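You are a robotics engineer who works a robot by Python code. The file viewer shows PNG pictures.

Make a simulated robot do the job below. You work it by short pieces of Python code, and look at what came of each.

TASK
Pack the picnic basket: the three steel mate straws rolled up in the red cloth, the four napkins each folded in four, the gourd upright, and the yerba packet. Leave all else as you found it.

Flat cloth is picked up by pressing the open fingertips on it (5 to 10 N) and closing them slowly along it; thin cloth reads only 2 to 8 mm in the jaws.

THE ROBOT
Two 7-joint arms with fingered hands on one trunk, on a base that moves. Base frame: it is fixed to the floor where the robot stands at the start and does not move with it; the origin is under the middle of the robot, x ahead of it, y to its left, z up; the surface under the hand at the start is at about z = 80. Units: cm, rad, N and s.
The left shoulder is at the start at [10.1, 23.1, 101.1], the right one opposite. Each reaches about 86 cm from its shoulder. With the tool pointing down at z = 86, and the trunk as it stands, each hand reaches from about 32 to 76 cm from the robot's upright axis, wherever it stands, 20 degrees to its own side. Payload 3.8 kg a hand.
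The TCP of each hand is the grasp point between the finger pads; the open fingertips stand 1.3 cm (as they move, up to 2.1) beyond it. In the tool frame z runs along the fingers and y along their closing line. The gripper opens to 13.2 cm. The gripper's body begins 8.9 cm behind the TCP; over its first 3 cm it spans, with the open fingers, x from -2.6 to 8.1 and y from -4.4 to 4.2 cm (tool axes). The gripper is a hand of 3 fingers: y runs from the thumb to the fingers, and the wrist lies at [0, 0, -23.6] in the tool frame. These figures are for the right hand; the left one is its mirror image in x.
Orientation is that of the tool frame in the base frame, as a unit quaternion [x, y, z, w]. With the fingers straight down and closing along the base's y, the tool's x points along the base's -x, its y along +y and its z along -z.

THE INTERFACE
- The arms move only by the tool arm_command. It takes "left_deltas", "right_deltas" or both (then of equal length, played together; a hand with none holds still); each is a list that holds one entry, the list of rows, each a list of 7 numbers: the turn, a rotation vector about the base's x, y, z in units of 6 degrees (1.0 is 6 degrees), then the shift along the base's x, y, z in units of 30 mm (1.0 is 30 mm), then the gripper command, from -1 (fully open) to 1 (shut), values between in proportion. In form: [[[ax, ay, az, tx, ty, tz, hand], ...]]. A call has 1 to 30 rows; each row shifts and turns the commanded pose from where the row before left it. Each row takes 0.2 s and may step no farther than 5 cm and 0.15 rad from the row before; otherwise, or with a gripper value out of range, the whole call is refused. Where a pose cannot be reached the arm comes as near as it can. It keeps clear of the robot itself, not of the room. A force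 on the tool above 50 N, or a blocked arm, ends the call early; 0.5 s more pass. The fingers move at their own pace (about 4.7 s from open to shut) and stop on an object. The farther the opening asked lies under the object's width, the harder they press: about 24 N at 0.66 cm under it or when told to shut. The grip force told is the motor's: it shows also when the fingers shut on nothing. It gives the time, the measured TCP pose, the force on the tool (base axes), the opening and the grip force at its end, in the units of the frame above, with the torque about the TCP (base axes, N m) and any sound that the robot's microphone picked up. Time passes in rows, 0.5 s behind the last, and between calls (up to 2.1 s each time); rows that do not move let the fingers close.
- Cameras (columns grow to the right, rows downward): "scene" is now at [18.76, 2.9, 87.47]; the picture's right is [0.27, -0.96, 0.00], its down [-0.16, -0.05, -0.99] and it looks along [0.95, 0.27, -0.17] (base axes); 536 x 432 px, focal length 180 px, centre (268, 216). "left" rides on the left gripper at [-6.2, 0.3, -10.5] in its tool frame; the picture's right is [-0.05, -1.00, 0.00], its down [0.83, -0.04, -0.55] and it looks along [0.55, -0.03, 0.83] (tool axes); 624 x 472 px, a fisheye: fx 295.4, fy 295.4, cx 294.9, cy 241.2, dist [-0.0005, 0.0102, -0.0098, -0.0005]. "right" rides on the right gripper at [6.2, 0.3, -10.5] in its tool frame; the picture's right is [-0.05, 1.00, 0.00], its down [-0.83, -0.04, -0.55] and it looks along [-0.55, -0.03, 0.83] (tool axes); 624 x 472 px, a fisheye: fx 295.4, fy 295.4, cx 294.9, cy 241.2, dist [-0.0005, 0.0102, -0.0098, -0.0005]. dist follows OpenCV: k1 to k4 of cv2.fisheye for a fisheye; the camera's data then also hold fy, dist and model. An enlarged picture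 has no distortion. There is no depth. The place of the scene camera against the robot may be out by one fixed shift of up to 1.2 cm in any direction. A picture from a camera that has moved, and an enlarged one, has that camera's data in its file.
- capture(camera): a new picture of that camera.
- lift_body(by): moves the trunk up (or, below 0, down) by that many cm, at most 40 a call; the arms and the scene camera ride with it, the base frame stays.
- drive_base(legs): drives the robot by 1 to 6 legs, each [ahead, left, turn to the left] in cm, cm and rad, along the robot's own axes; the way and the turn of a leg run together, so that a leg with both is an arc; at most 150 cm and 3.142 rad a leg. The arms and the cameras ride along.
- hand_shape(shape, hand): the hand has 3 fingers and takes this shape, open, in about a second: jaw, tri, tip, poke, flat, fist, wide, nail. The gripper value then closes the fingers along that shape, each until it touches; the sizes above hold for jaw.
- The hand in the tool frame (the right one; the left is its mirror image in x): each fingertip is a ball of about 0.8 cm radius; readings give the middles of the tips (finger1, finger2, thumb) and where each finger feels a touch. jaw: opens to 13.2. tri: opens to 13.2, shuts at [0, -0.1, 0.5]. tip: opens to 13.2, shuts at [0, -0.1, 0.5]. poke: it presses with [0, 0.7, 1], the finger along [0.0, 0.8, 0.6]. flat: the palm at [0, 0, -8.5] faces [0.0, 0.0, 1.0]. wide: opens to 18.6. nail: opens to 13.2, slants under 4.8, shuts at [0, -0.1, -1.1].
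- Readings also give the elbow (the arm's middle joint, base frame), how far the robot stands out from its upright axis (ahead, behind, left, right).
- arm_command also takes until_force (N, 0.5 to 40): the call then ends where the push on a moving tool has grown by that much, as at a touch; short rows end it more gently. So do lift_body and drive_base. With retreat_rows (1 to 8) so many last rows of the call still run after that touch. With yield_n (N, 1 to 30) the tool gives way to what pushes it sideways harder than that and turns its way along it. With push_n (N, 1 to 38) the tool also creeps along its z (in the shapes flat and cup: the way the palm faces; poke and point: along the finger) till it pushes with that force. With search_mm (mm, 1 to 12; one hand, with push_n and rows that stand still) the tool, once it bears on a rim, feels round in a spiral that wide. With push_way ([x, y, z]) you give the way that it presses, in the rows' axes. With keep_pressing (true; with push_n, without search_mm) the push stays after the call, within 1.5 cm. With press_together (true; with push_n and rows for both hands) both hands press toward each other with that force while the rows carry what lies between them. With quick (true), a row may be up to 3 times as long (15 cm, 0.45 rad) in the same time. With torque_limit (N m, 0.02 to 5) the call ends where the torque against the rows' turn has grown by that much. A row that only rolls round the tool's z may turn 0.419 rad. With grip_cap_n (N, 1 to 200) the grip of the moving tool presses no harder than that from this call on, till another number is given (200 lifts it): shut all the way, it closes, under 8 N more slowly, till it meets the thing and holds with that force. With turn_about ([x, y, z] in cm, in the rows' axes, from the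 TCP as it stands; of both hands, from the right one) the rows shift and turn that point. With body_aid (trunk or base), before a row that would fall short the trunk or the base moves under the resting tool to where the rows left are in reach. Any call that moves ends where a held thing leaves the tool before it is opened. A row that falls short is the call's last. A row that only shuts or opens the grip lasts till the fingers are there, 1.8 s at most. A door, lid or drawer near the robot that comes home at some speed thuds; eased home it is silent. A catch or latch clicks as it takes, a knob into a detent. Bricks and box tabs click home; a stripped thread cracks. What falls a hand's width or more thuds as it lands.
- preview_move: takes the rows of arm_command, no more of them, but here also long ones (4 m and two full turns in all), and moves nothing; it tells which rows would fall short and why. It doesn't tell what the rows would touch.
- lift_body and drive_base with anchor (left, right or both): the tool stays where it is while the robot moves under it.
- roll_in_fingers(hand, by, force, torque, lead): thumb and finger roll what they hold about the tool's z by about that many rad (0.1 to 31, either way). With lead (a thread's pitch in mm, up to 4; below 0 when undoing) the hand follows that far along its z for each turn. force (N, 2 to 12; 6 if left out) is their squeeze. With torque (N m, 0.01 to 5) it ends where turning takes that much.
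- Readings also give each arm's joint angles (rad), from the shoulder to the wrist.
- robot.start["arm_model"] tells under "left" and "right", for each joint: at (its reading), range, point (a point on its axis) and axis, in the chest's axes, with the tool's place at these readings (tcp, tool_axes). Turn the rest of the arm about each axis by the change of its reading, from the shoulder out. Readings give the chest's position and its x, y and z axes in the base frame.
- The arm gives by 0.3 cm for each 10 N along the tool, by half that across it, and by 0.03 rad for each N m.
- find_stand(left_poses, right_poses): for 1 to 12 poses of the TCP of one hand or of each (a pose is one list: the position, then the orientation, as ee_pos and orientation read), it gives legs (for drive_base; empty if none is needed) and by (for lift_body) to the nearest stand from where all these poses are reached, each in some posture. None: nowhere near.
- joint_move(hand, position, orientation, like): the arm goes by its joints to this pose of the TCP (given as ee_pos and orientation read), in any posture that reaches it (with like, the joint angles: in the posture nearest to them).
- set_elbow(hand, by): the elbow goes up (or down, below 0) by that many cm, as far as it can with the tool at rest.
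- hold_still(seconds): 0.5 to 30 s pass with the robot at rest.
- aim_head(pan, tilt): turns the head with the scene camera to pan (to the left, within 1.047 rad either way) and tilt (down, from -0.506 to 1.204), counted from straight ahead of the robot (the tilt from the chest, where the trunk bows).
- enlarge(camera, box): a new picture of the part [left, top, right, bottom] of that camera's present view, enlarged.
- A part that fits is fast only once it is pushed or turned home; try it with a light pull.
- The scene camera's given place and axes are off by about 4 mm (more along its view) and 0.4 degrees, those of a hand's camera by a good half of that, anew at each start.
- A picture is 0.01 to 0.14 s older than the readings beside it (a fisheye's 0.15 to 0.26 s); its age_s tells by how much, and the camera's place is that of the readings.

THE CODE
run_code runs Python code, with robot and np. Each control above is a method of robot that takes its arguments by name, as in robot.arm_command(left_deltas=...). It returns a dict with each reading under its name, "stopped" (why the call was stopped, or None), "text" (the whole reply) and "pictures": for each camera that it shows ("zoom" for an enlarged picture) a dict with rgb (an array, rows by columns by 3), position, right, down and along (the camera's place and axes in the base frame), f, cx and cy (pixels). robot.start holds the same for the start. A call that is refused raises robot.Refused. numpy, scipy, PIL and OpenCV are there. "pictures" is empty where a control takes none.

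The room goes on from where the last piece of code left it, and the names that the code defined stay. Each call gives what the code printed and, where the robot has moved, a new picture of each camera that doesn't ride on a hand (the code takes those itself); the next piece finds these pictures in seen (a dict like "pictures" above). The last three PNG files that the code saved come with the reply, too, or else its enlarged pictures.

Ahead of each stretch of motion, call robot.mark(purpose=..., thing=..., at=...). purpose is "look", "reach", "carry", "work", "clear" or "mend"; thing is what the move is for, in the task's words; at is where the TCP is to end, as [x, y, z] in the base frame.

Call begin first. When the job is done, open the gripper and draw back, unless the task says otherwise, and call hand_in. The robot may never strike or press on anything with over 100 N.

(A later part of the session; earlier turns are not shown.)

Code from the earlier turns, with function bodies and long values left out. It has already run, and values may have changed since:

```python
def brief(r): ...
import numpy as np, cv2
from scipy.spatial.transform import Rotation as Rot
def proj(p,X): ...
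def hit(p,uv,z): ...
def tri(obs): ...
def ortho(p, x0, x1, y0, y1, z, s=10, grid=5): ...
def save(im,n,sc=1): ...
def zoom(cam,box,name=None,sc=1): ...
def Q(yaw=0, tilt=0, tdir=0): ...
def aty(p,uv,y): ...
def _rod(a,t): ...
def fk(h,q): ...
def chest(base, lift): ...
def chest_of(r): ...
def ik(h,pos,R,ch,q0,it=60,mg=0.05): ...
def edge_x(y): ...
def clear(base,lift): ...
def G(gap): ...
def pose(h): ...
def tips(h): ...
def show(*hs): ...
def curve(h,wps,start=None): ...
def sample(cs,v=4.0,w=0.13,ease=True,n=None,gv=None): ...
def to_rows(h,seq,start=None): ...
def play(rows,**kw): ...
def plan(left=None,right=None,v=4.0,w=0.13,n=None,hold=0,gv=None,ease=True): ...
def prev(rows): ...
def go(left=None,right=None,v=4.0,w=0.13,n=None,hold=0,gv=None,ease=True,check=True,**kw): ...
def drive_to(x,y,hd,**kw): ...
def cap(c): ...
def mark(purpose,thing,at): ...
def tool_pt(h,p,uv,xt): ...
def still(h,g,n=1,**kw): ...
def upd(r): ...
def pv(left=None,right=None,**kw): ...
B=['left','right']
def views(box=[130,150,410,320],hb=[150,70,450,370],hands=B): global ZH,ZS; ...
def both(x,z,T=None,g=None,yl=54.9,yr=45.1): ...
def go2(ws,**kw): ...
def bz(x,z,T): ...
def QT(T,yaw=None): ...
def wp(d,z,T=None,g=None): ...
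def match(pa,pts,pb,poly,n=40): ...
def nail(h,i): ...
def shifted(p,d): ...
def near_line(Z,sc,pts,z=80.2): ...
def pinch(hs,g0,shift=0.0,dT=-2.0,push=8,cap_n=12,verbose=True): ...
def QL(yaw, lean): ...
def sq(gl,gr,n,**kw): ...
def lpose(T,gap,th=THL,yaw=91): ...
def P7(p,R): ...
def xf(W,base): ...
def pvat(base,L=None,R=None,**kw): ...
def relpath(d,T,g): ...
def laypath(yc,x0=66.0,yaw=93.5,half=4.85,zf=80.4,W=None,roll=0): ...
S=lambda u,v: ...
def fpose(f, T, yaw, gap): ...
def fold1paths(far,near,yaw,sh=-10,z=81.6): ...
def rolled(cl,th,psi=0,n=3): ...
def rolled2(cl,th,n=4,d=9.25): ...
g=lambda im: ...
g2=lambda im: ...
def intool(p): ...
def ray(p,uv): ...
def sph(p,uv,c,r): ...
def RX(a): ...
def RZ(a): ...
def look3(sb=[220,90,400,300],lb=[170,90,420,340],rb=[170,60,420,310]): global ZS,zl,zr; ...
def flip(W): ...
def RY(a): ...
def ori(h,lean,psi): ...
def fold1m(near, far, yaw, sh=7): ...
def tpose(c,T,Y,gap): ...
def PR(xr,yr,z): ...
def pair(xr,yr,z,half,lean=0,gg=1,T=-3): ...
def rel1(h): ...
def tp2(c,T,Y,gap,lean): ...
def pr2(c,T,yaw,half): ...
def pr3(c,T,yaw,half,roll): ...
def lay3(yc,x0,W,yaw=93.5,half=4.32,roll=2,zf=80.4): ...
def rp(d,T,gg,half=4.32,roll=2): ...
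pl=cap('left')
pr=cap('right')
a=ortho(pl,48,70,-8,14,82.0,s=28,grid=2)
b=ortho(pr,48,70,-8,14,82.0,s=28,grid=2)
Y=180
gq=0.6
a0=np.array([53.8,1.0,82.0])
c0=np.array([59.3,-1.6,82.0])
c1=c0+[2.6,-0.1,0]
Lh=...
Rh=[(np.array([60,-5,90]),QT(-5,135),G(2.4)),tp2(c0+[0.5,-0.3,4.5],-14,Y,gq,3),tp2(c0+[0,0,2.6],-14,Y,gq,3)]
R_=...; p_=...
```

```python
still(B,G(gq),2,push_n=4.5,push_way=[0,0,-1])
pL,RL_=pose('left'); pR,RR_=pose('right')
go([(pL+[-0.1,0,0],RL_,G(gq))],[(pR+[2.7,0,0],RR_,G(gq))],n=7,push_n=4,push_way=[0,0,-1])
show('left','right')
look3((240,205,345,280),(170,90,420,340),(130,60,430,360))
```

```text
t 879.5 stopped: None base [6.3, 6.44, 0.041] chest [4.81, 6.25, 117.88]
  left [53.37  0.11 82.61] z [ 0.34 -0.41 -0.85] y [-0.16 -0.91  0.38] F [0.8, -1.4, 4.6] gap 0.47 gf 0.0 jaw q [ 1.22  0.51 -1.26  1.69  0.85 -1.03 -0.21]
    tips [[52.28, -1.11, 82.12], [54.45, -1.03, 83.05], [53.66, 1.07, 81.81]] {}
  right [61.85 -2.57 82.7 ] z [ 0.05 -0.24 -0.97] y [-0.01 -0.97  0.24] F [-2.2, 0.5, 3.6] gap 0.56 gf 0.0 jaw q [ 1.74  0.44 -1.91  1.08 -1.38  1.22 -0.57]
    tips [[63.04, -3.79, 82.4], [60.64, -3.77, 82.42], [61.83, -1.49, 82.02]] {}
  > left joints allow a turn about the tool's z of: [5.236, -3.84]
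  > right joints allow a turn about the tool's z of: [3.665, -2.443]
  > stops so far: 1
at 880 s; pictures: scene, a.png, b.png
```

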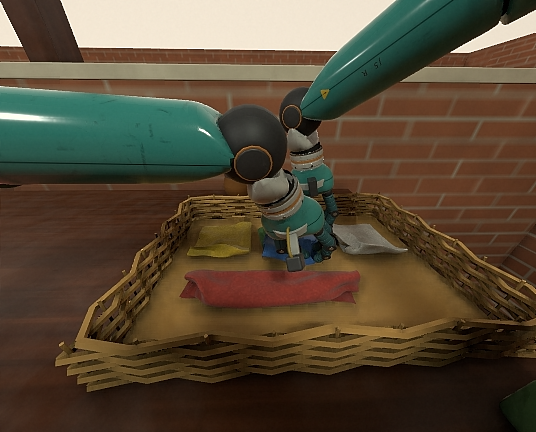

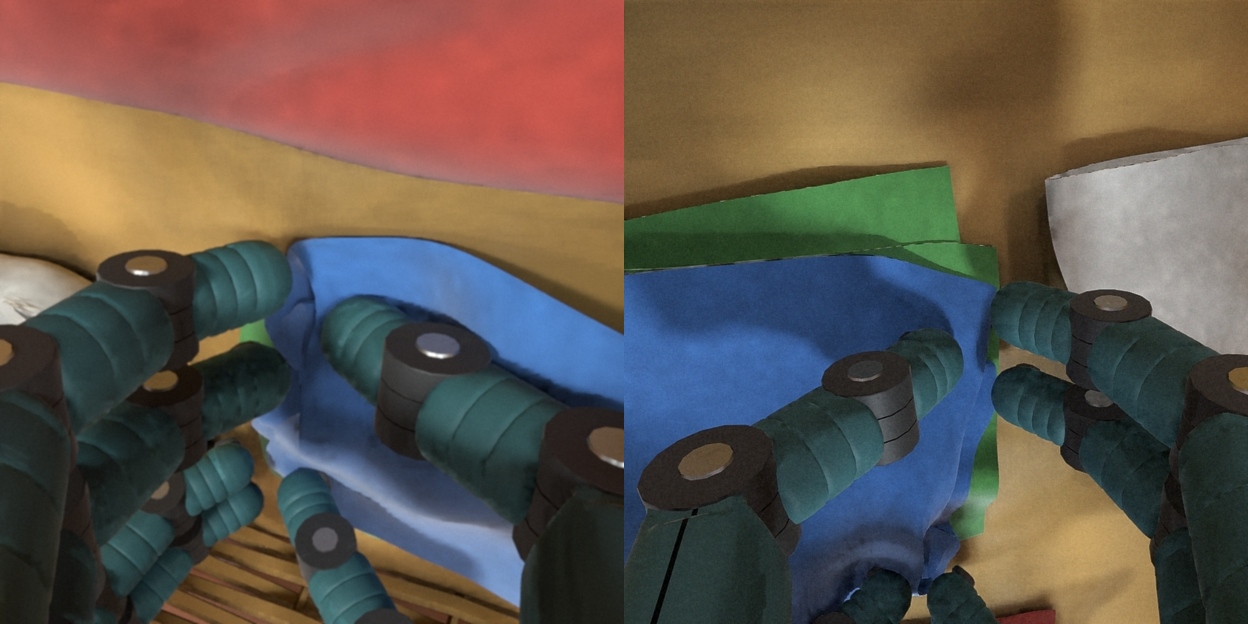

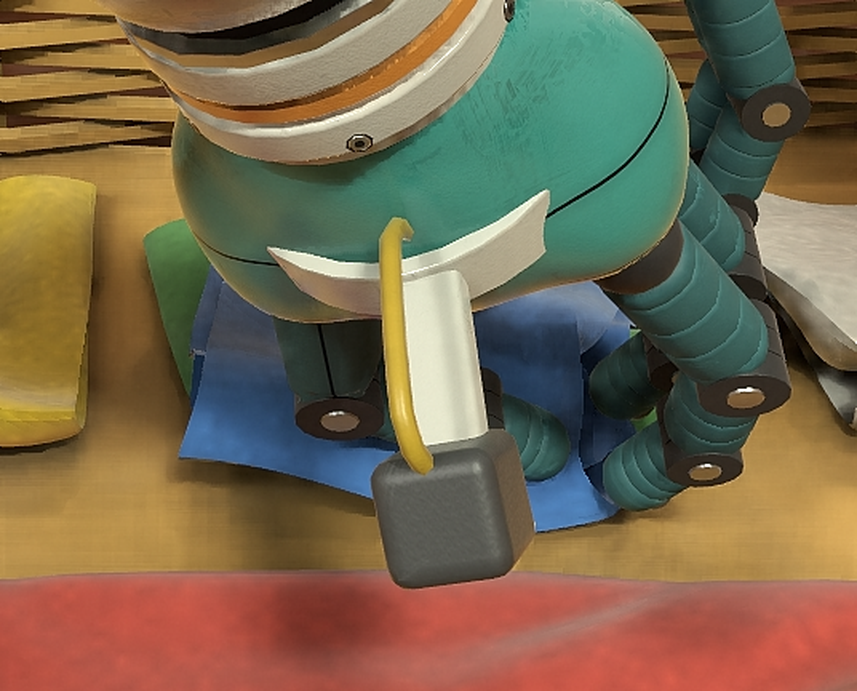

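```python
pL,RL_=pose('left'); pR,RR_=pose('right')
mark('clear','blue napkin',[58,14,100])
Lh=[(pL+[0,0,1.5],RL_,G(gq)),(pL+[-0.3,0.8,6],RL_,G(1.5)),(np.array([55,9,97]),Q(180,28,-15),G(5)),(np.array([60,16,101]),Q(180,38,0),G(8))]
Rh=[(pR+[0,0,1.5],RR_,G(gq)),(pR+[0,-1.5,6],RR_,G(1.5)),(np.array([59,-13,97]),QT(-4,160),G(4)),(np.array([54,-20,103]),QT(0,135),G(6))]
print(pv(Lh,Rh))
go(Lh,Rh,v=3.5)
show('left','right')
ZS=zoom('scene',(240,205,345,280),'b.png',1.7)
pl=cap('left'); pr=cap('right')
save(np.hstack([pl['rgb'],pr['rgb']]),'a.png',1)
a=ortho(pl,48,70,-8,14,82.0,s=28,grid=2); b=ortho(pr,48,70,-8,14,82.0,s=28,grid=2)
save(np.hstack([a,b]),'c.png',1)
```

```text
(10, ['every row is in reach'])
t 882.2 stopped: None base [6.29, 6.44, 0.041] chest [4.97, 6.24, 117.83]
  left [ 60.    16.02 100.82] z [ 0.61 -0.   -0.79] y [ 0. -1.  0.] F [-0.8, -2.4, 0.3] gap 7.9 gf 0.1 jaw q [ 1.53  0.83 -1.18  1.95  0.92 -1.48 -0.17]
    tips [[59.46, 11.27, 99.58], [61.29, 11.32, 101.1], [60.36, 20.91, 100.41]] {}
  right [ 54.09 -20.03 102.81] z [-0.01 -0.   -1.  ] y [-0.71 -0.7   0.01] F [-0.2, 0.3, -0.1] gap 5.98 gf 0.2 jaw q [ 2.05  1.3  -1.87  1.74 -1.18  1.33 -0.02]
    tips [[52.16, -23.55, 102.34], [50.51, -21.84, 102.27], [56.83, -17.23, 102.42]] {}
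  > left joints allow a turn about the tool's z of: [3.491, -4.538]
  > right joints allow a turn about the tool's z of: [3.142, -2.967]
  > stops so far: 1
at 882 s; pictures: scene, b.png, a.png, c.png
```

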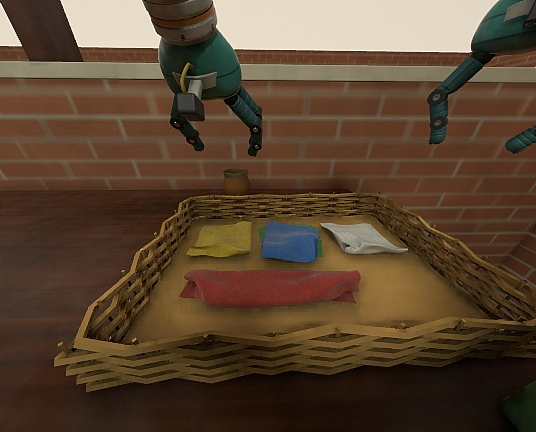

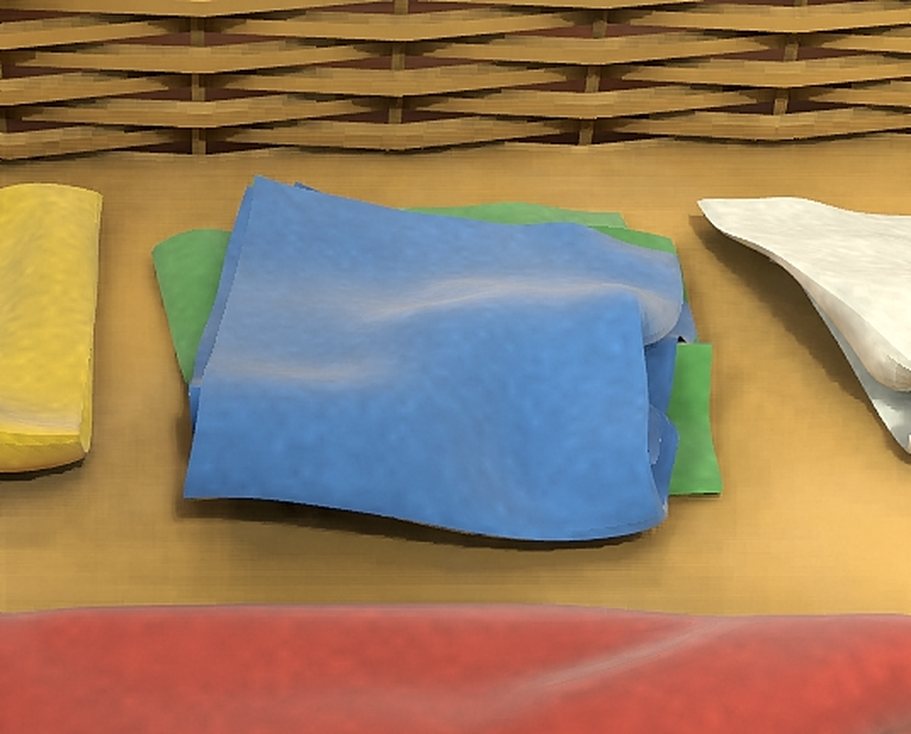

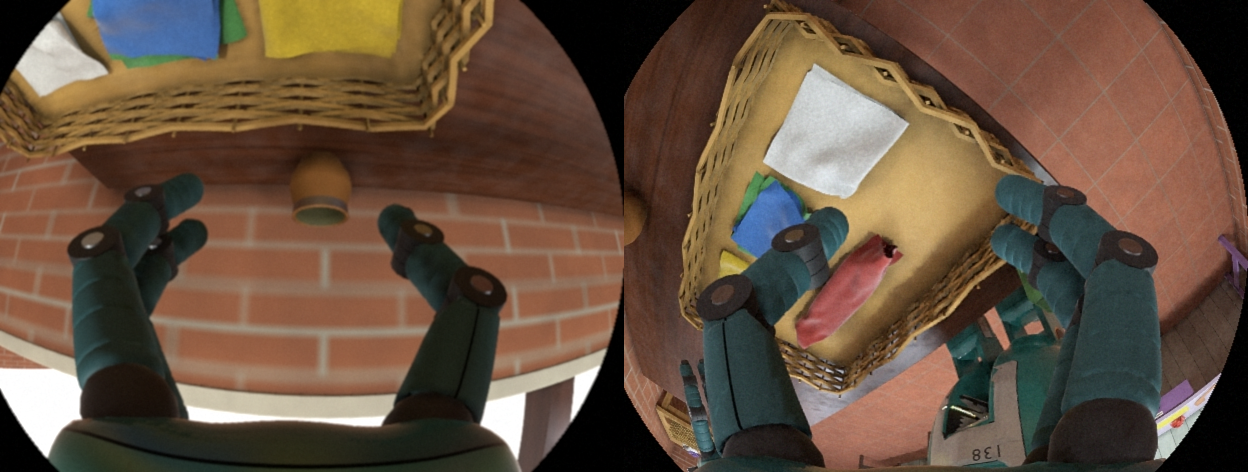

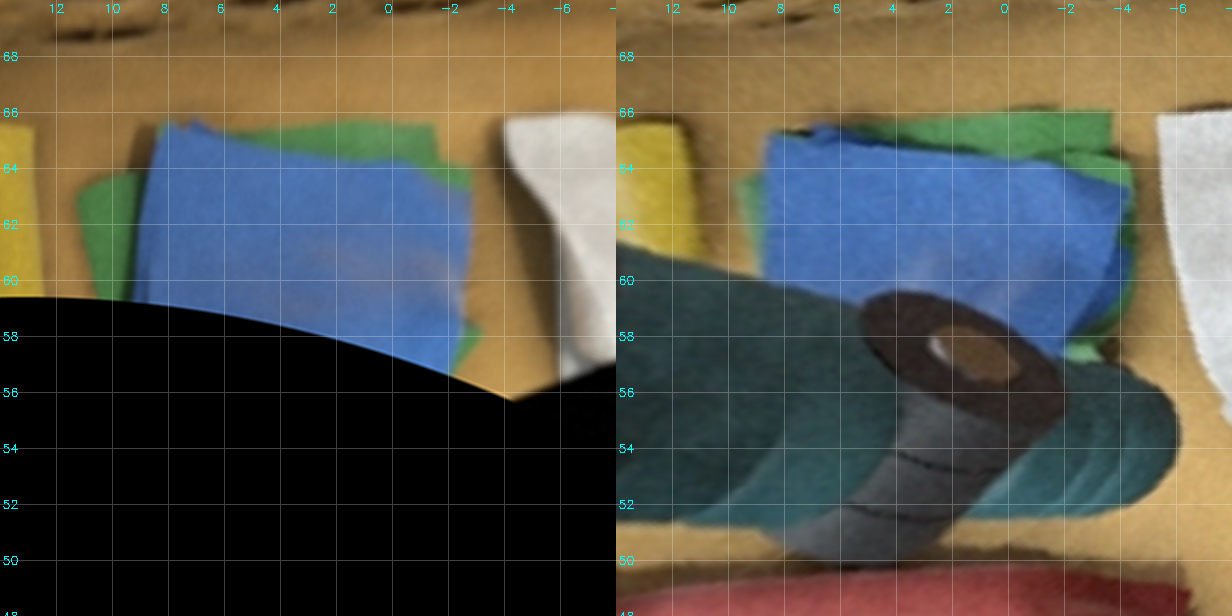

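```python
ZL=zoom('left',(271,138,371,238),'a.png',1.2)
ZS=zoom('scene',(211,158,261,208),'b.png',1.4)
print(ZL['position'],ZS['position'])
```

```text
[ 48.68  15.74 105.35] [ 27.14   7.16 105.47]
at 882 s; pictures: a.png, b.png
```

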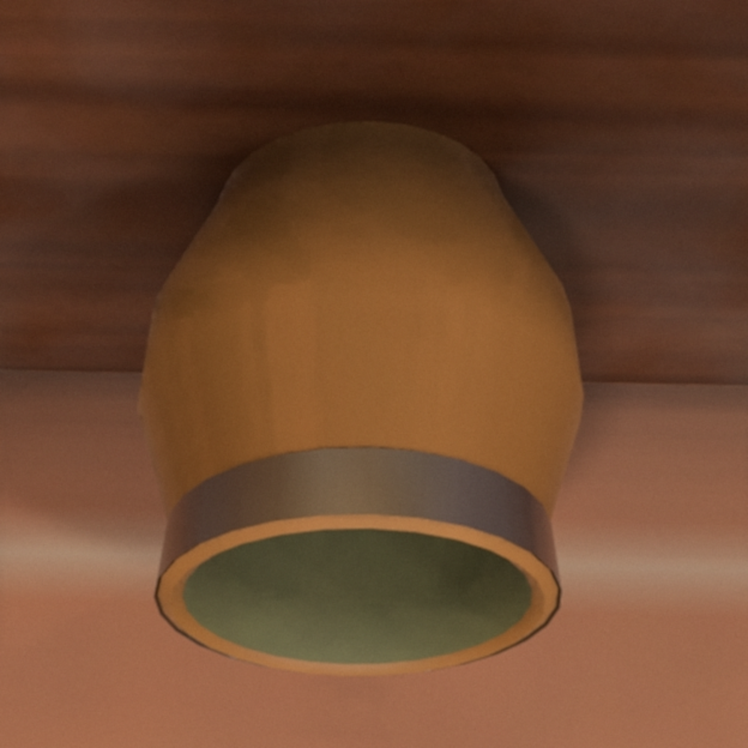

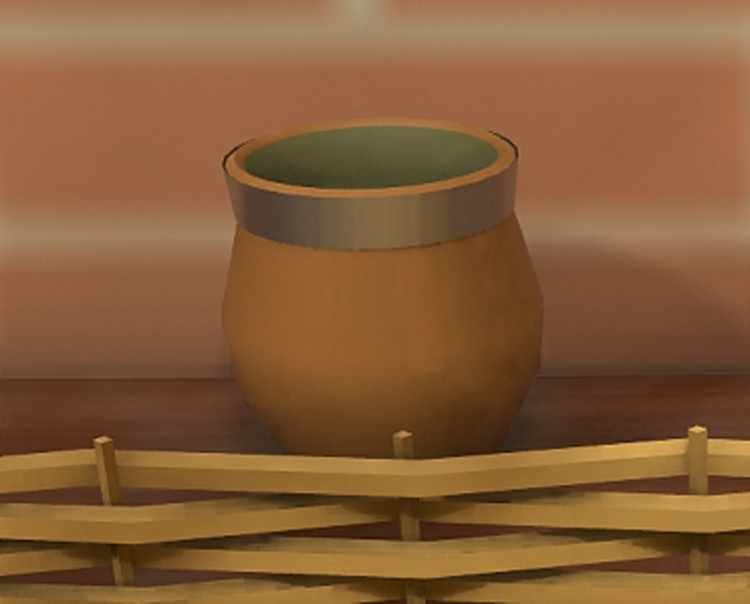

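```python
def circ(P):
    P=np.array(P); A=np.c_[2*P[:,0],2*P[:,1],np.ones(len(P))]; s=np.linalg.lstsq(A,(P[:,:2]**2).sum(1),rcond=None)[0]
    return s[:2].round(2),round(float(np.sqrt(s[2]+s[0]**2+s[1]**2)),2)
base=[(225,190),(250,155),(300,130),(365,120),(430,130),(475,152),(497,182)]
print('base',circ([hit(ZL,np.array(p)/1.2,79.75) for p in base]))
rim=[(156,594),(200,543),(360,514),(520,545),(561,594),(500,652),(360,675),(220,652)]
for z in (88.8,89.3,89.8): print(z,circ([hit(ZL,np.array(p)/1.2,z) for p in rim]))
# belly widths
cg=np.array([85.5,19.7])
for uvl,uvr in [((160,293),(563,283)),((141,400),(583,395)),((165,510),(553,505))]:
    out=[]
    for uv in (uvl,uvr):
        o=np.array(ZL['position']); d=hit(ZL,np.array(uv)/1.2,80)-o; t=((cg-o[:2])@d[:2])/(d[:2]@d[:2]); out.append((o+t*d).round(2))
    print(out,np.linalg.norm(out[0]-out[1]).round(2))
for tilt in (40,45,50):
    Rg=Q(180,tilt,0); zt=Rg.apply([0,0,1]); pg=np.array([85.5,19.7,85.5])
    print(tilt,'cam',(pg+Rg.apply([-6.2,0.3,-10.5])).round(1))
    for bb in [(6.29,6.44,0.041),(9,8,0.041),(10,12,0.0)]:
        print('  ',bb,pvat(bb,[(pg-zt*8+[0,0,4],Rg,-1),(pg,Rg,-1)],None,v=5))
```

```text
base (array([86.27, 20.17]), 2.92)
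88.8 (array([86.47, 20.2 ]), 4.0)
89.3 (array([85.33, 20.06]), 3.87)
89.8 (array([84.19, 19.93]), 3.75)
[array([85.53, 15.99, 82.59]), array([84.49, 24.05, 82.51])] 8.13
[array([85.5 , 15.71, 85.08]), array([84.38, 24.36, 85.08])] 8.72
[array([85.55, 16.28, 87.45]), array([84.59, 23.76, 87.39])] 7.54
40 cam [74.  19.4 89.6]
   (6.29, 6.44, 0.041) (8, ['left hand would fall short: row 7, 8 (row 7: the arm is stretched; short by 2.4 cm and 0.0 rad; the last pose is in reach with the trunk moved by -10.0 cm; with body_aid the robot looks for a place from which the rows are in reach)'])
   (9, 8, 0.041) (8, ['every row is in reach'])
   (10, 12, 0.0) (7, ['every row is in reach'])
45 cam [73.7 19.4 88.5]
   (6.29, 6.44, 0.041) (8, ['left hand would fall short: row 8 (row 8: the arm is stretched; short by 2.3 cm and 0.0 rad; the last pose is in reach with the trunk moved by -10.0 cm; with body_aid the robot looks for a place from which the rows are in reach)'])
   (9, 8, 0.041) (7, ['every row is in reach'])
   (10, 12, 0.0) (7, ['every row is in reach'])
50 cam [73.5 19.4 87.5]
   (6.29, 6.44, 0.041) (8, ['left hand would fall short: row 8 (row 8: the arm is stretched; short by 0.7 cm and 0.0 rad; the last pose is in reach with the trunk moved by -5.0 cm; with body_aid the robot looks for a place from which the rows are in reach)'])
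   (9, 8, 0.041) (7, ['every row is in reach'])
   (10, 12, 0.0) (7, ['every row is in reach'])
at 882 s; pictures: scene
```

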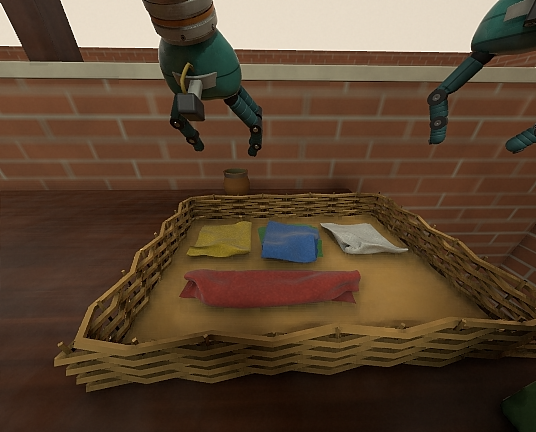

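```python
pg=np.array([86.3,20.15,85.0])
for tilt in (35,40):
    Rg=Q(180,tilt,0); zt=Rg.apply([0,0,1])
    for bb in [(10,9,0.0),(11,10,0.0),(12,10,0.0),(12,12,-0.1),(11,8,-0.15)]:
        r=pvat(bb,[(pg-zt*8+[0,0,4],Rg,-1),(pg,Rg,-1),(pg+[-1,0,6],Rg,-1),(pg+[-6,0,14],Rg,-1)],None,v=5)
        print(tilt,bb,round(clear(bb,18),1),str(r)[:140])
pp=np.array([49.6,-13,85.7])
for az in (0,-20,-35):
    Rp=Q(180+az,38,az)
    for bb in [(6,5,0),(2,3,0),(0,2,-0.1)]:
        r=pvat(bb,[(pp+[0,0,14],Rp,-1),(pp,Rp,-1)],None,v=5)
        print(az,bb,str(r)[:160])
for bb in [(6,5,0),(2,3,0),(0,2,-0.1),(-3,0,-0.1)]:
    for yaw in (90,180):
        r=pvat(bb,None,[(np.array([34,-20,104]),Q(yaw),-1),(np.array([32,-20,91.5]),Q(yaw),-1),(np.array([32,-20,102]),Q(yaw),-1),(np.array([42,-16,102]),Q(yaw),-1),(np.array([42,-16,92]),Q(yaw),-1)],v=5)
        print('packet',bb,yaw,str(r)[:200])
```

```text
35 (10, 9, 0.0) 8.0 (11, ['left hand would fall short: row 7 (row 7: the arm is stretched; short by 0.3 cm and 0.0 rad; another posture of the arm reaches the l
35 (11, 10, 0.0) 7.0 (11, ['every row is in reach'])
35 (12, 10, 0.0) 6.0 (10, ['every row is in reach'])
35 (12, 12, -0.1) 5.7 (10, ['every row is in reach'])
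35 (11, 8, -0.15) 6.7 (11, ['every row is in reach'])
40 (10, 9, 0.0) 8.0 (11, ['every row is in reach'])
40 (11, 10, 0.0) 7.0 (10, ['every row is in reach'])
40 (12, 10, 0.0) 6.0 (10, ['every row is in reach'])
40 (12, 12, -0.1) 5.7 (10, ['every row is in reach'])
40 (11, 8, -0.15) 6.7 (11, ['every row is in reach'])
0 (6, 5, 0) (10, ['every row is in reach'])
0 (2, 3, 0) (9, ['every row is in reach'])
0 (0, 2, -0.1) (8, ['every row is in reach'])
-20 (6, 5, 0) (10, ['every row is in reach'])
-20 (2, 3, 0) (9, ['every row is in reach'])
-20 (0, 2, -0.1) (8, ['every row is in reach'])
-35 (6, 5, 0) (11, ['every row is in reach'])
-35 (2, 3, 0) (10, ['every row is in reach'])
-35 (0, 2, -0.1) (9, ['every row is in reach'])
packet (6, 5, 0) 90 (16, ['right hand would fall short: row 8, 9 (row 8: joint 3, 4 at its end (1 is at the shoulder); short by 2.5 cm and 0.0 rad; another posture of the arm reaches the last pose; with body_aid the robo
packet (6, 5, 0) 180 (17, ['right hand would fall short: row 9, 10 (row 9: joint 3, 4 at its end (1 is at the shoulder); short by 3.2 cm and 0.0 rad; another posture of the arm reaches the last pose; with body_aid the rob
packet (2, 3, 0) 90 (16, ['every row is in reach'])
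packet (2, 3, 0) 180 (17, ['every row is in reach'])
packet (0, 2, -0.1) 90 (15, ['every row is in reach'])
packet (0, 2, -0.1) 180 (17, ['every row is in reach'])
packet (-3, 0, -0.1) 90 (15, ['every row is in reach'])
packet (-3, 0, -0.1) 180 (17, ['every row is in reach'])
at 882 s; pictures: scene
```

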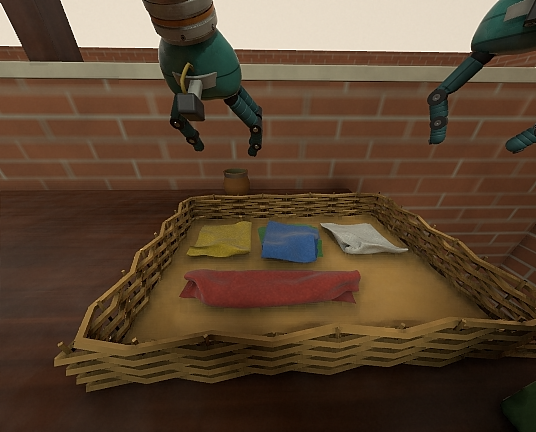

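```python
Rg=Q(180,37,0); zt=Rg.apply([0,0,1]); cg=np.array([86.3,20.15,84.8]); pg=cg-zt*0.4
mark('reach','gourd',list(pg.round(1)))
drive_to(11,10,0.0)
show('left','right')
pre=pg-zt*8+[1.0,0,1.5]
Lh=[(np.array([74,20,98.5]),Rg,G(11)),(pre,Rg,-1)]
print(pv(Lh+[(pg-zt*3+[0.3,0,0.5],Rg,-1),(pg,Rg,-1)],None))
go(Lh,v=3.5)
show('left')
ZL=zoom('left',(170,70,430,330),'a.png',1.3)
```

```text
t 883.8 stopped: None base [10.88, 9.94, 0.001] chest [9.63, 9.79, 117.83]
  left [ 65.01  17.34 100.93] z [ 0.62 -0.02 -0.79] y [-0.04 -1.    0.  ] F [-1.2, -2.1, 0.3] gap 7.9 gf 0.2 jaw q [ 1.53  0.83 -1.18  1.95  0.91 -1.48 -0.17]
    tips [[64.29, 12.62, 99.68], [66.13, 12.45, 101.25], [65.56, 22.21, 100.54]] {}
  right [ 57.68 -18.42 102.85] z [-0.01 -0.   -1.  ] y [-0.74 -0.68  0.01] F [-0.1, -0.2, -0.1] gap 5.98 gf 0.0 jaw q [ 2.05  1.3  -1.87  1.74 -1.18  1.33 -0.02]
    tips [[55.62, -21.87, 102.38], [54.03, -20.09, 102.31], [60.52, -15.72, 102.46]] {}
  > stops so far: 1
(9, ['every row is in reach'])
t 885.7 stopped: None base [10.9, 9.96, 0.001] chest [9.68, 9.84, 117.83]
  left [82.29 20.24 93.01] z [ 0.6 -0.  -0.8] y [-0. -1. -0.] F [-1.0, -2.2, 0.0] gap 13.21 gf 0.2 jaw q [ 1.49  0.56 -1.21  1.07  0.93 -1.09 -0.63]
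    tips [[81.6, 12.88, 91.94], [83.58, 12.88, 93.35], [82.52, 27.73, 92.65]] {}
  > left joints allow a turn about the tool's z of: [2.443, -4.712]
  > stops so far: 1
at 886 s; pictures: scene, a.png
```

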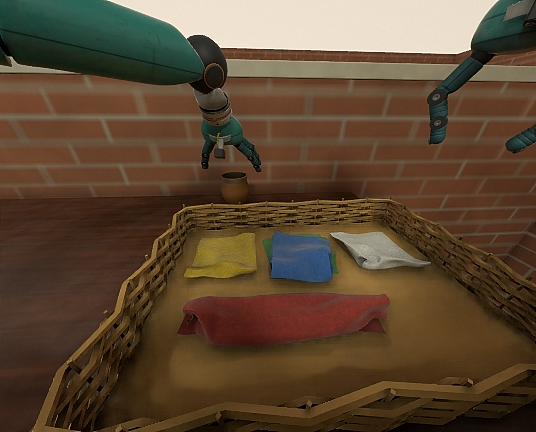

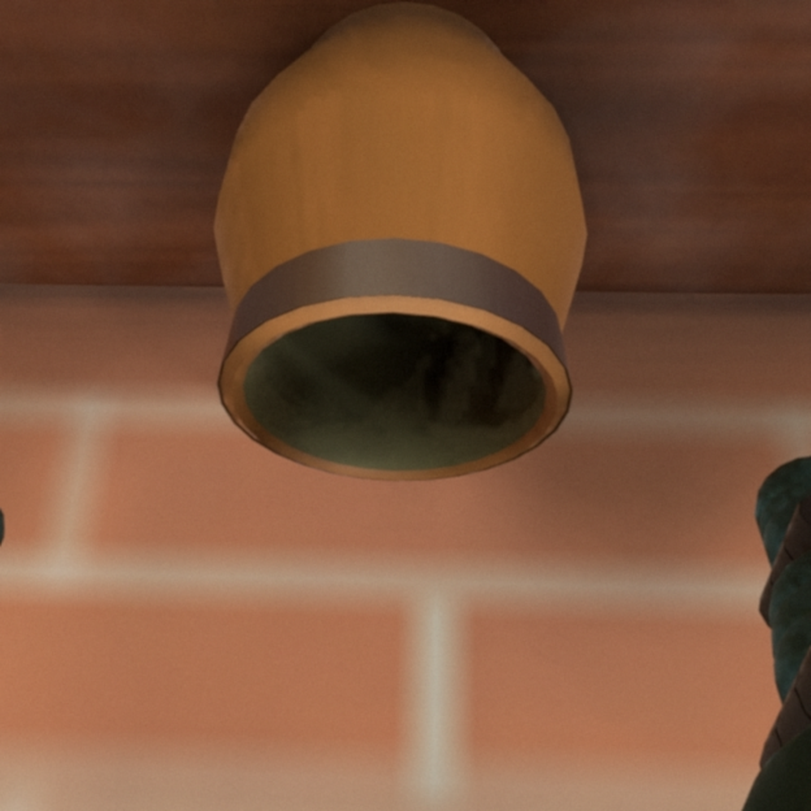

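```python
base=[(312,47),(335,22),(370,6),(410,2),(450,10),(480,28),(500,52)]
print('base',circ([hit(ZL,np.array(p)/1.3,79.75) for p in base]))
rim=[(218,385),(250,331),(320,302),(395,295),(480,308),(545,345),(572,392),(545,440),(480,470),(400,481),(310,468),(245,432)]
for z in (88.5,88.9,89.3): print(z,circ([hit(ZL,np.array(p)/1.3,z) for p in rim]))
```

```text
base (array([86.28, 20.42]), 2.92)
88.5 (array([86.92, 20.43]), 4.13)
88.9 (array([86.23, 20.41]), 3.95)
89.3 (array([85.55, 20.39]), 3.77)
at 886 s; pictures: none, as the robot has not moved
```

```python
cg=np.array([86.27,20.4,84.8]); pg=cg-zt*0.45
go([(pg-zt*3+[0.3,0,0.5],Rg,-1),(pg,Rg,G(12))],v=2.0)
show('left')
play({'left':[[0,0,0,0,0,0,G(10)],[0,0,0,0,0,0,G(8.0)],[0,0,0,0,0,0,G(7.5)],[0,0,0,0,0,0,G(7.5)]]},grip_cap_n=14)
show('left')
ZL=zoom('left',(100,40,500,440),'a.png',1.3)
ZS=zoom('scene',(190,130,280,220),'b.png',1.4)
```

```text
t 887.4 stopped: None base [10.9, 9.96, 0.001] chest [9.69, 9.84, 117.83]
  left [86.   20.34 85.13] z [ 0.6  0.  -0.8] y [-0. -1. -0.] F [-1.0, -2.0, 0.5] gap 12.34 gf 5.9 jaw q [ 1.45  0.31 -1.19  0.55  0.96 -0.84 -0.87]
    tips [[85.36, 13.65, 83.93], [87.27, 13.63, 85.33], [86.35, 27.09, 84.72]] {}
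  > left joints allow a turn about the tool's z of: [2.094, -4.014]
  > stops so far: 1
t 890.0 stopped: None base [10.9, 9.96, 0.001] chest [9.69, 9.83, 117.83]
  left [85.99 20.33 85.13] z [ 0.6  0.  -0.8] y [-0. -1. -0.] F [-1.1, -2.4, 1.3] gap 7.9 gf 13.8 jaw q [ 1.45  0.31 -1.2   0.55  0.96 -0.84 -0.87]
    tips [[85.3, 15.49, 83.99], [87.25, 15.66, 85.44], [86.25, 25.33, 84.86]] {'left_touch': [[-1.13, 4.17, 0.51], [1.13, 4.1, 0.58], [-0.12, -4.44, 0.64]]}
  > left joints allow a turn about the tool's z of: [2.094, -4.014]
  > stops so far: 1
at 890 s; pictures: scene, a.png, b.png
```

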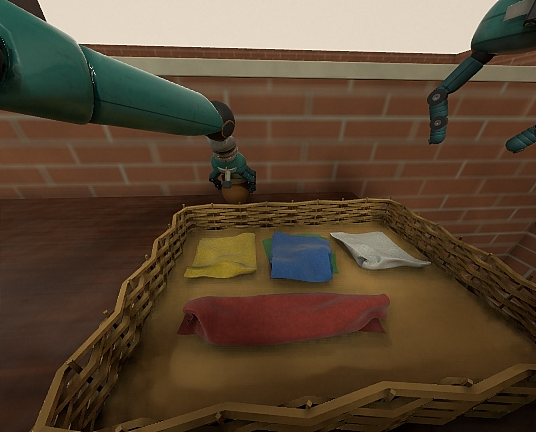

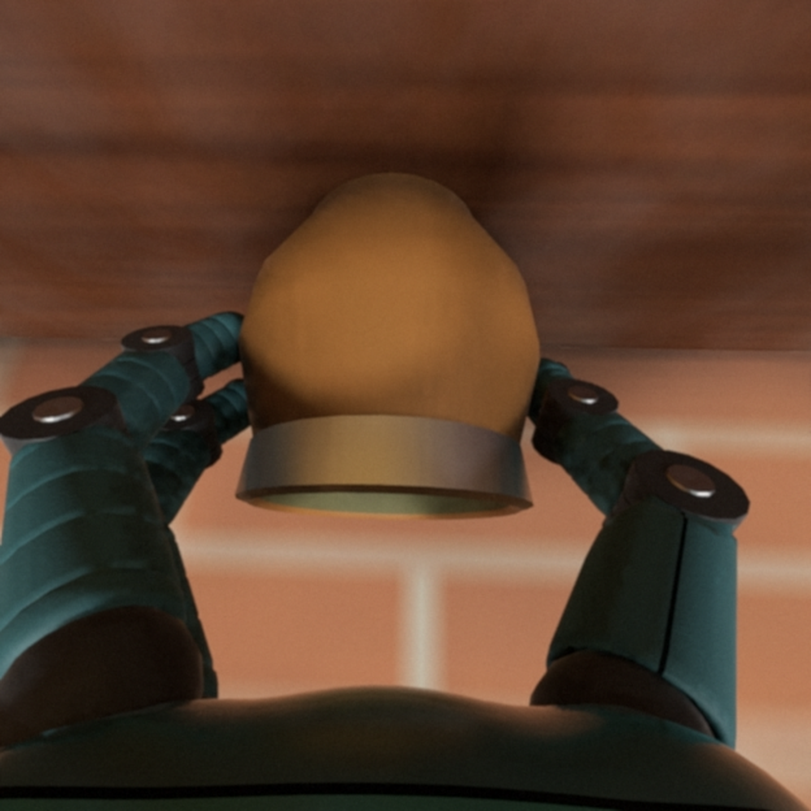

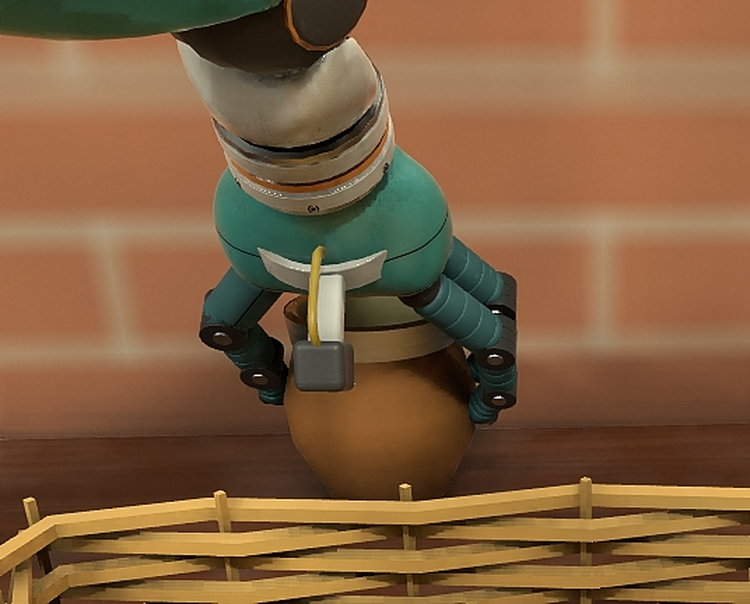

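```python
gG=G(7.2)
p0=pose('left')[0]
mark('carry','gourd',[49.6,-13,85.8])
go([(p0+[-0.2,0,2],Rg,gG),(p0+[-1.5,0,8],Rg,gG),(np.array([79,18,98]),Q(177,37,-3),gG)],v=2.5)
show('left')
ZL=zoom('left',(100,40,500,440),'a.png',1.3)
pr=cap('right')
b=ortho(pr,32,62,-28,2,80.5,s=30,grid=2); save(b,'c.png',1)
```

```text
t 892.0 stopped: None base [10.9, 9.96, 0.001] chest [9.67, 9.84, 117.86]
  left [79.02 18.02 98.05] z [ 0.61 -0.04 -0.79] y [-0.05 -1.    0.01] F [-0.8, -2.1, -1.2] gap 7.87 gf 14.3 jaw q [ 1.54  0.65 -1.2   1.3   0.96 -1.19 -0.56]
    tips [[78.11, 13.21, 96.95], [80.05, 13.29, 98.42], [79.53, 23.0, 97.74]] {'left_touch': [[-1.07, 4.22, 0.49], [1.11, 4.1, 0.64], [-0.07, -4.4, 0.55]]}
  > left joints allow a turn about the tool's z of: [2.618, -4.712]
  > stops so far: 1
at 892 s; pictures: scene, a.png, c.png
```

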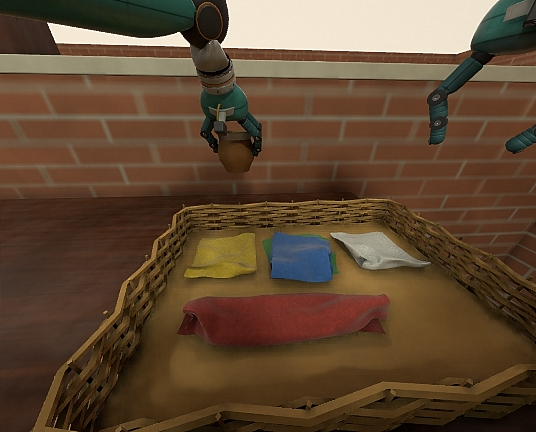

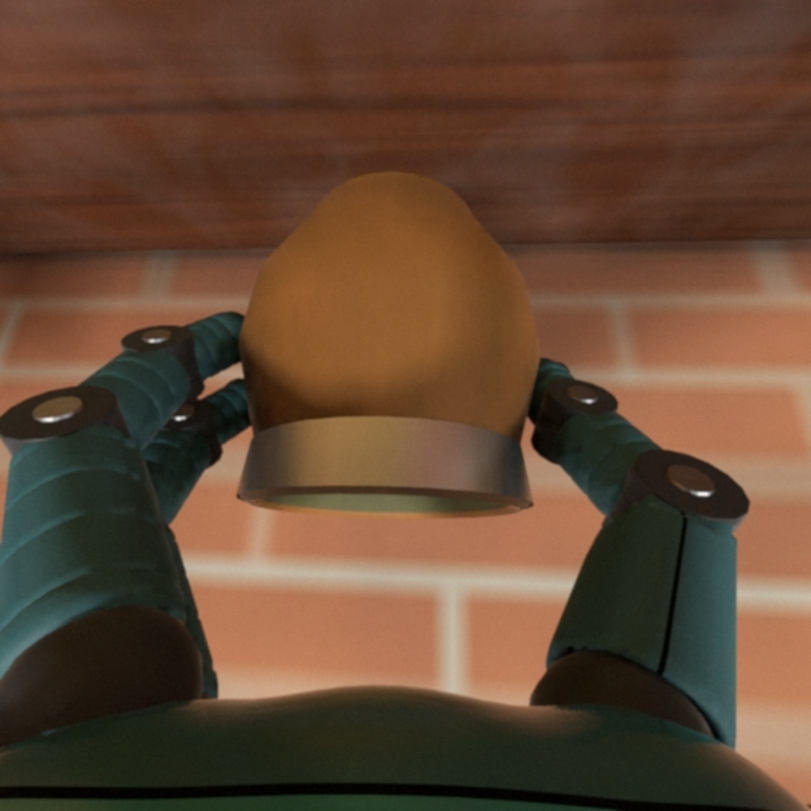

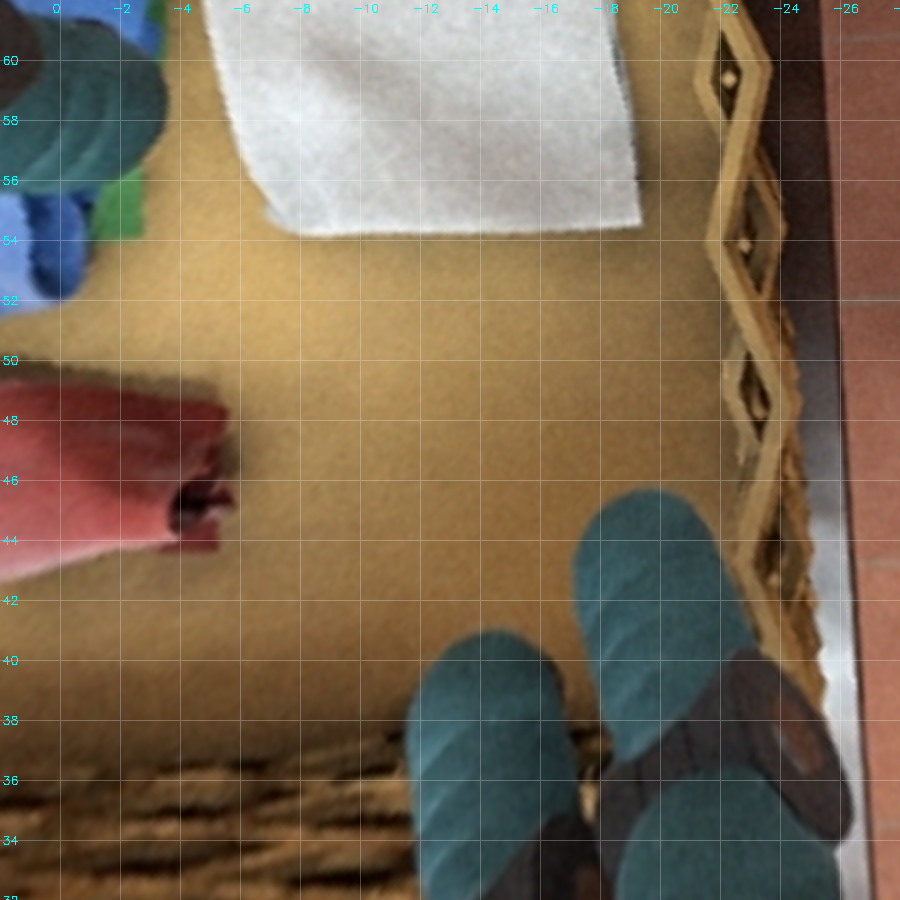

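```python
BB=(2,3,0); az=-28
Rp=Q(180+az,37,az); ztp=Rp.apply([0,0,1])
cgp=np.array([50.2,-12.8,84.8+0.65]); pp=cgp-ztp*0.45
Lh=[(pp+[1,1,12],Rp,gG)]; Rh=[(np.array([33,-22,107]),QT(0,92),G(9))]
print(pvat(BB,Lh+[(pp,Rp,gG)],Rh+Rh,v=4))
go([(np.array([70,8,99]),Q(168,37,-12),gG)]+xf(Lh,BB),[(np.array([48,-18,106]),QT(0,110),G(7.5))]+xf(Rh,BB),v=3)
drive_to(*BB)
show('left','right')
pl=cap('left'); pr=cap('right')
save(np.hstack([pl['rgb'],pr['rgb']]),'a.png',1)
```

```text
(13, ['every row is in reach'])
t 896.3 stopped: None base [2.05, 3.19, -0.002] chest [0.8, 2.89, 117.89]
  left [ 51.06 -11.57  97.81] z [ 0.53 -0.28 -0.8 ] y [-0.47 -0.88 -0.  ] F [-1.0, -1.2, -0.6] gap 7.87 gf 13.7 jaw q [ 1.62  0.35 -1.26  1.67  0.89 -1.33 -0.36]
    tips [[48.2, -15.53, 96.66], [50.0, -16.29, 98.11], [53.62, -7.27, 97.55]] {'left_touch': [[-1.0, 4.18, 0.54], [1.05, 4.13, 0.61], [-0.06, -4.36, 0.57]]}
  right [ 33.13 -21.98 107.04] z [ 0.01  0.   -1.  ] y [-1.   -0.04 -0.01] F [-0.2, -0.1, 0.1] gap 8.8 gf 0.0 jaw q [ 2.29  1.57 -1.86  2.33 -1.14  1.38  1.05]
    tips [[27.96, -23.38, 106.48], [27.9, -20.98, 106.37], [38.51, -21.79, 106.63]] {}
  > stops so far: 1
at 896 s; pictures: scene, a.png
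```

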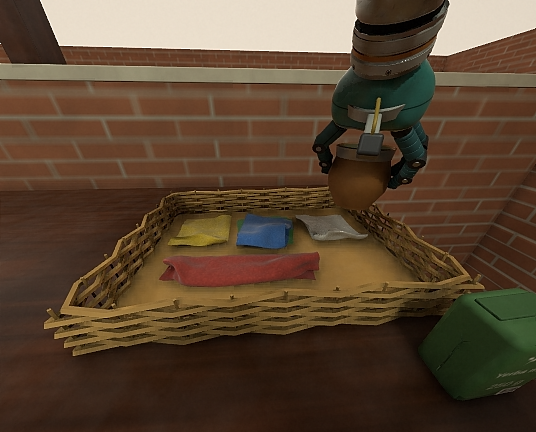

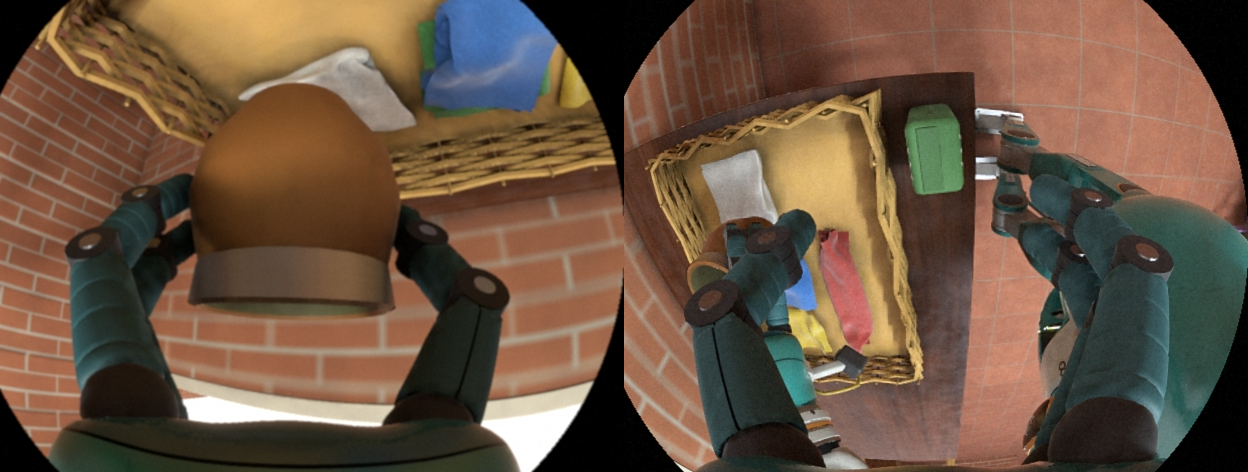

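```python
go([(pp+[0.2,0.2,6],Rp,gG),(pp+[0,0,1.6],Rp,gG)],v=2.5)
show('left')
ZR=zoom('right',(40,90,290,340),'a.png',1.3)
ZS=zoom('scene',(280,150,440,310),'b.png',1.5)
```

```text
t 898.0 stopped: None base [2.03, 3.18, -0.002] chest [0.85, 2.91, 117.92]
  left [ 49.94 -12.66  87.33] z [ 0.53 -0.28 -0.8 ] y [-0.47 -0.88  0.  ] F [-0.9, -1.5, -0.9] gap 7.87 gf 14.0 jaw q [ 1.46  0.26 -1.39  1.59  0.68 -1.22 -0.29]
    tips [[47.07, -16.62, 86.22], [48.87, -17.38, 87.67], [52.51, -8.36, 87.03]] {'left_touch': [[-1.16, 4.16, 0.5], [1.08, 4.05, 0.68], [-0.07, -4.37, 0.64]]}
  > left joints allow a turn about the tool's z of: [4.363, -3.316]
  > stops so far: 1
at 898 s; pictures: scene, a.png, b.png
```

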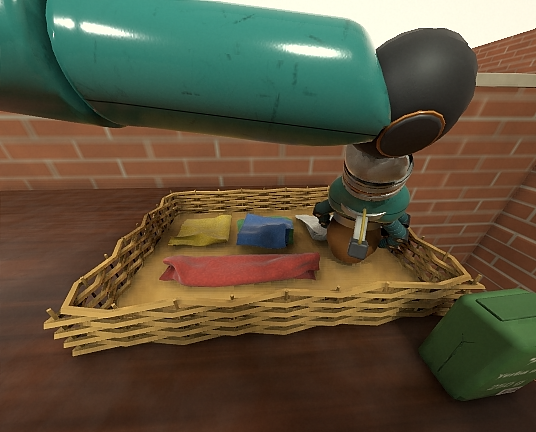

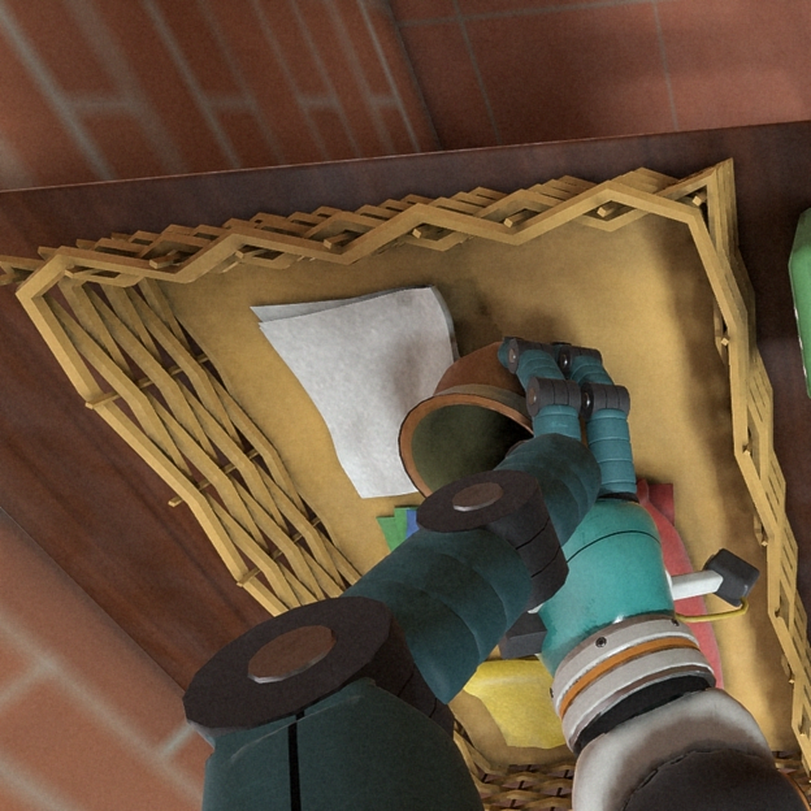

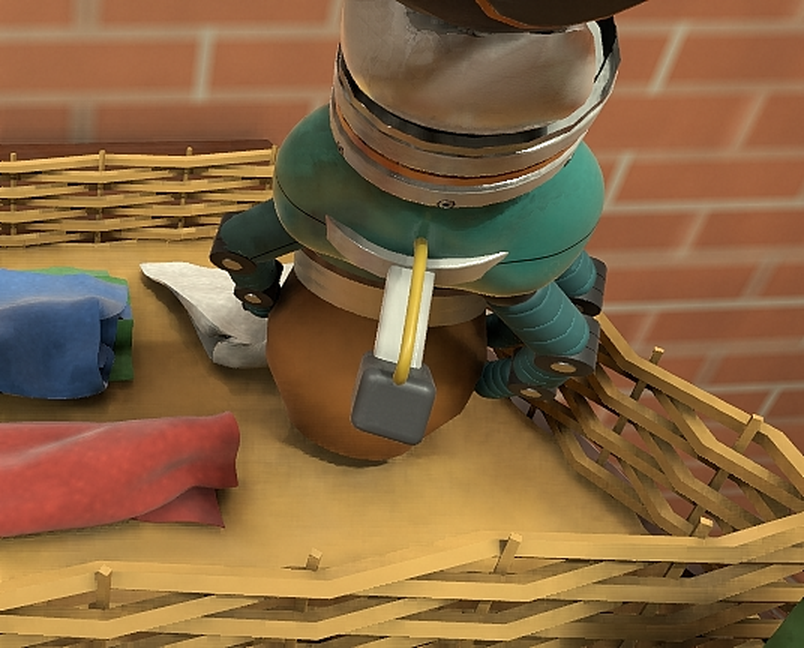

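```python
r=play({'left':[[0,0,0,0,0,-0.25/3,gG]]*9},until_force=2.0)
show('left')
ZS=zoom('scene',(280,150,440,310),'b.png',1.5)
```

```text
t 899.8 stopped: stopped in row 7 (left hand): the force on the tool changed by as much as was asked; the commanded pose now lies on the row's line, as far along as the tool got base [2.03, 3.18, -0.002] chest [0.83, 2.91, 117.91]
  left [ 49.97 -12.63  86.22] z [ 0.53 -0.28 -0.8 ] y [-0.47 -0.88  0.  ] F [-1.1, -1.3, 0.9] gap 7.84 gf 14.0 jaw q [ 1.44  0.25 -1.4   1.57  0.66 -1.21 -0.29]
    tips [[47.1, -16.59, 85.09], [48.9, -17.35, 86.55], [52.54, -8.33, 85.93]] {'left_touch': [[-1.1, 4.27, 0.51], [1.09, 4.07, 0.66], [-0.21, -4.38, 0.62]]}
  > left joints allow a turn about the tool's z of: [4.363, -3.142]
  > stops so far: 1
  > stopped in row 7 (left hand): the force on the tool changed by as much as was asked; the commanded pose now lies on the row's line, as far along as the tool got
at 900 s; pictures: scene, b.png
```

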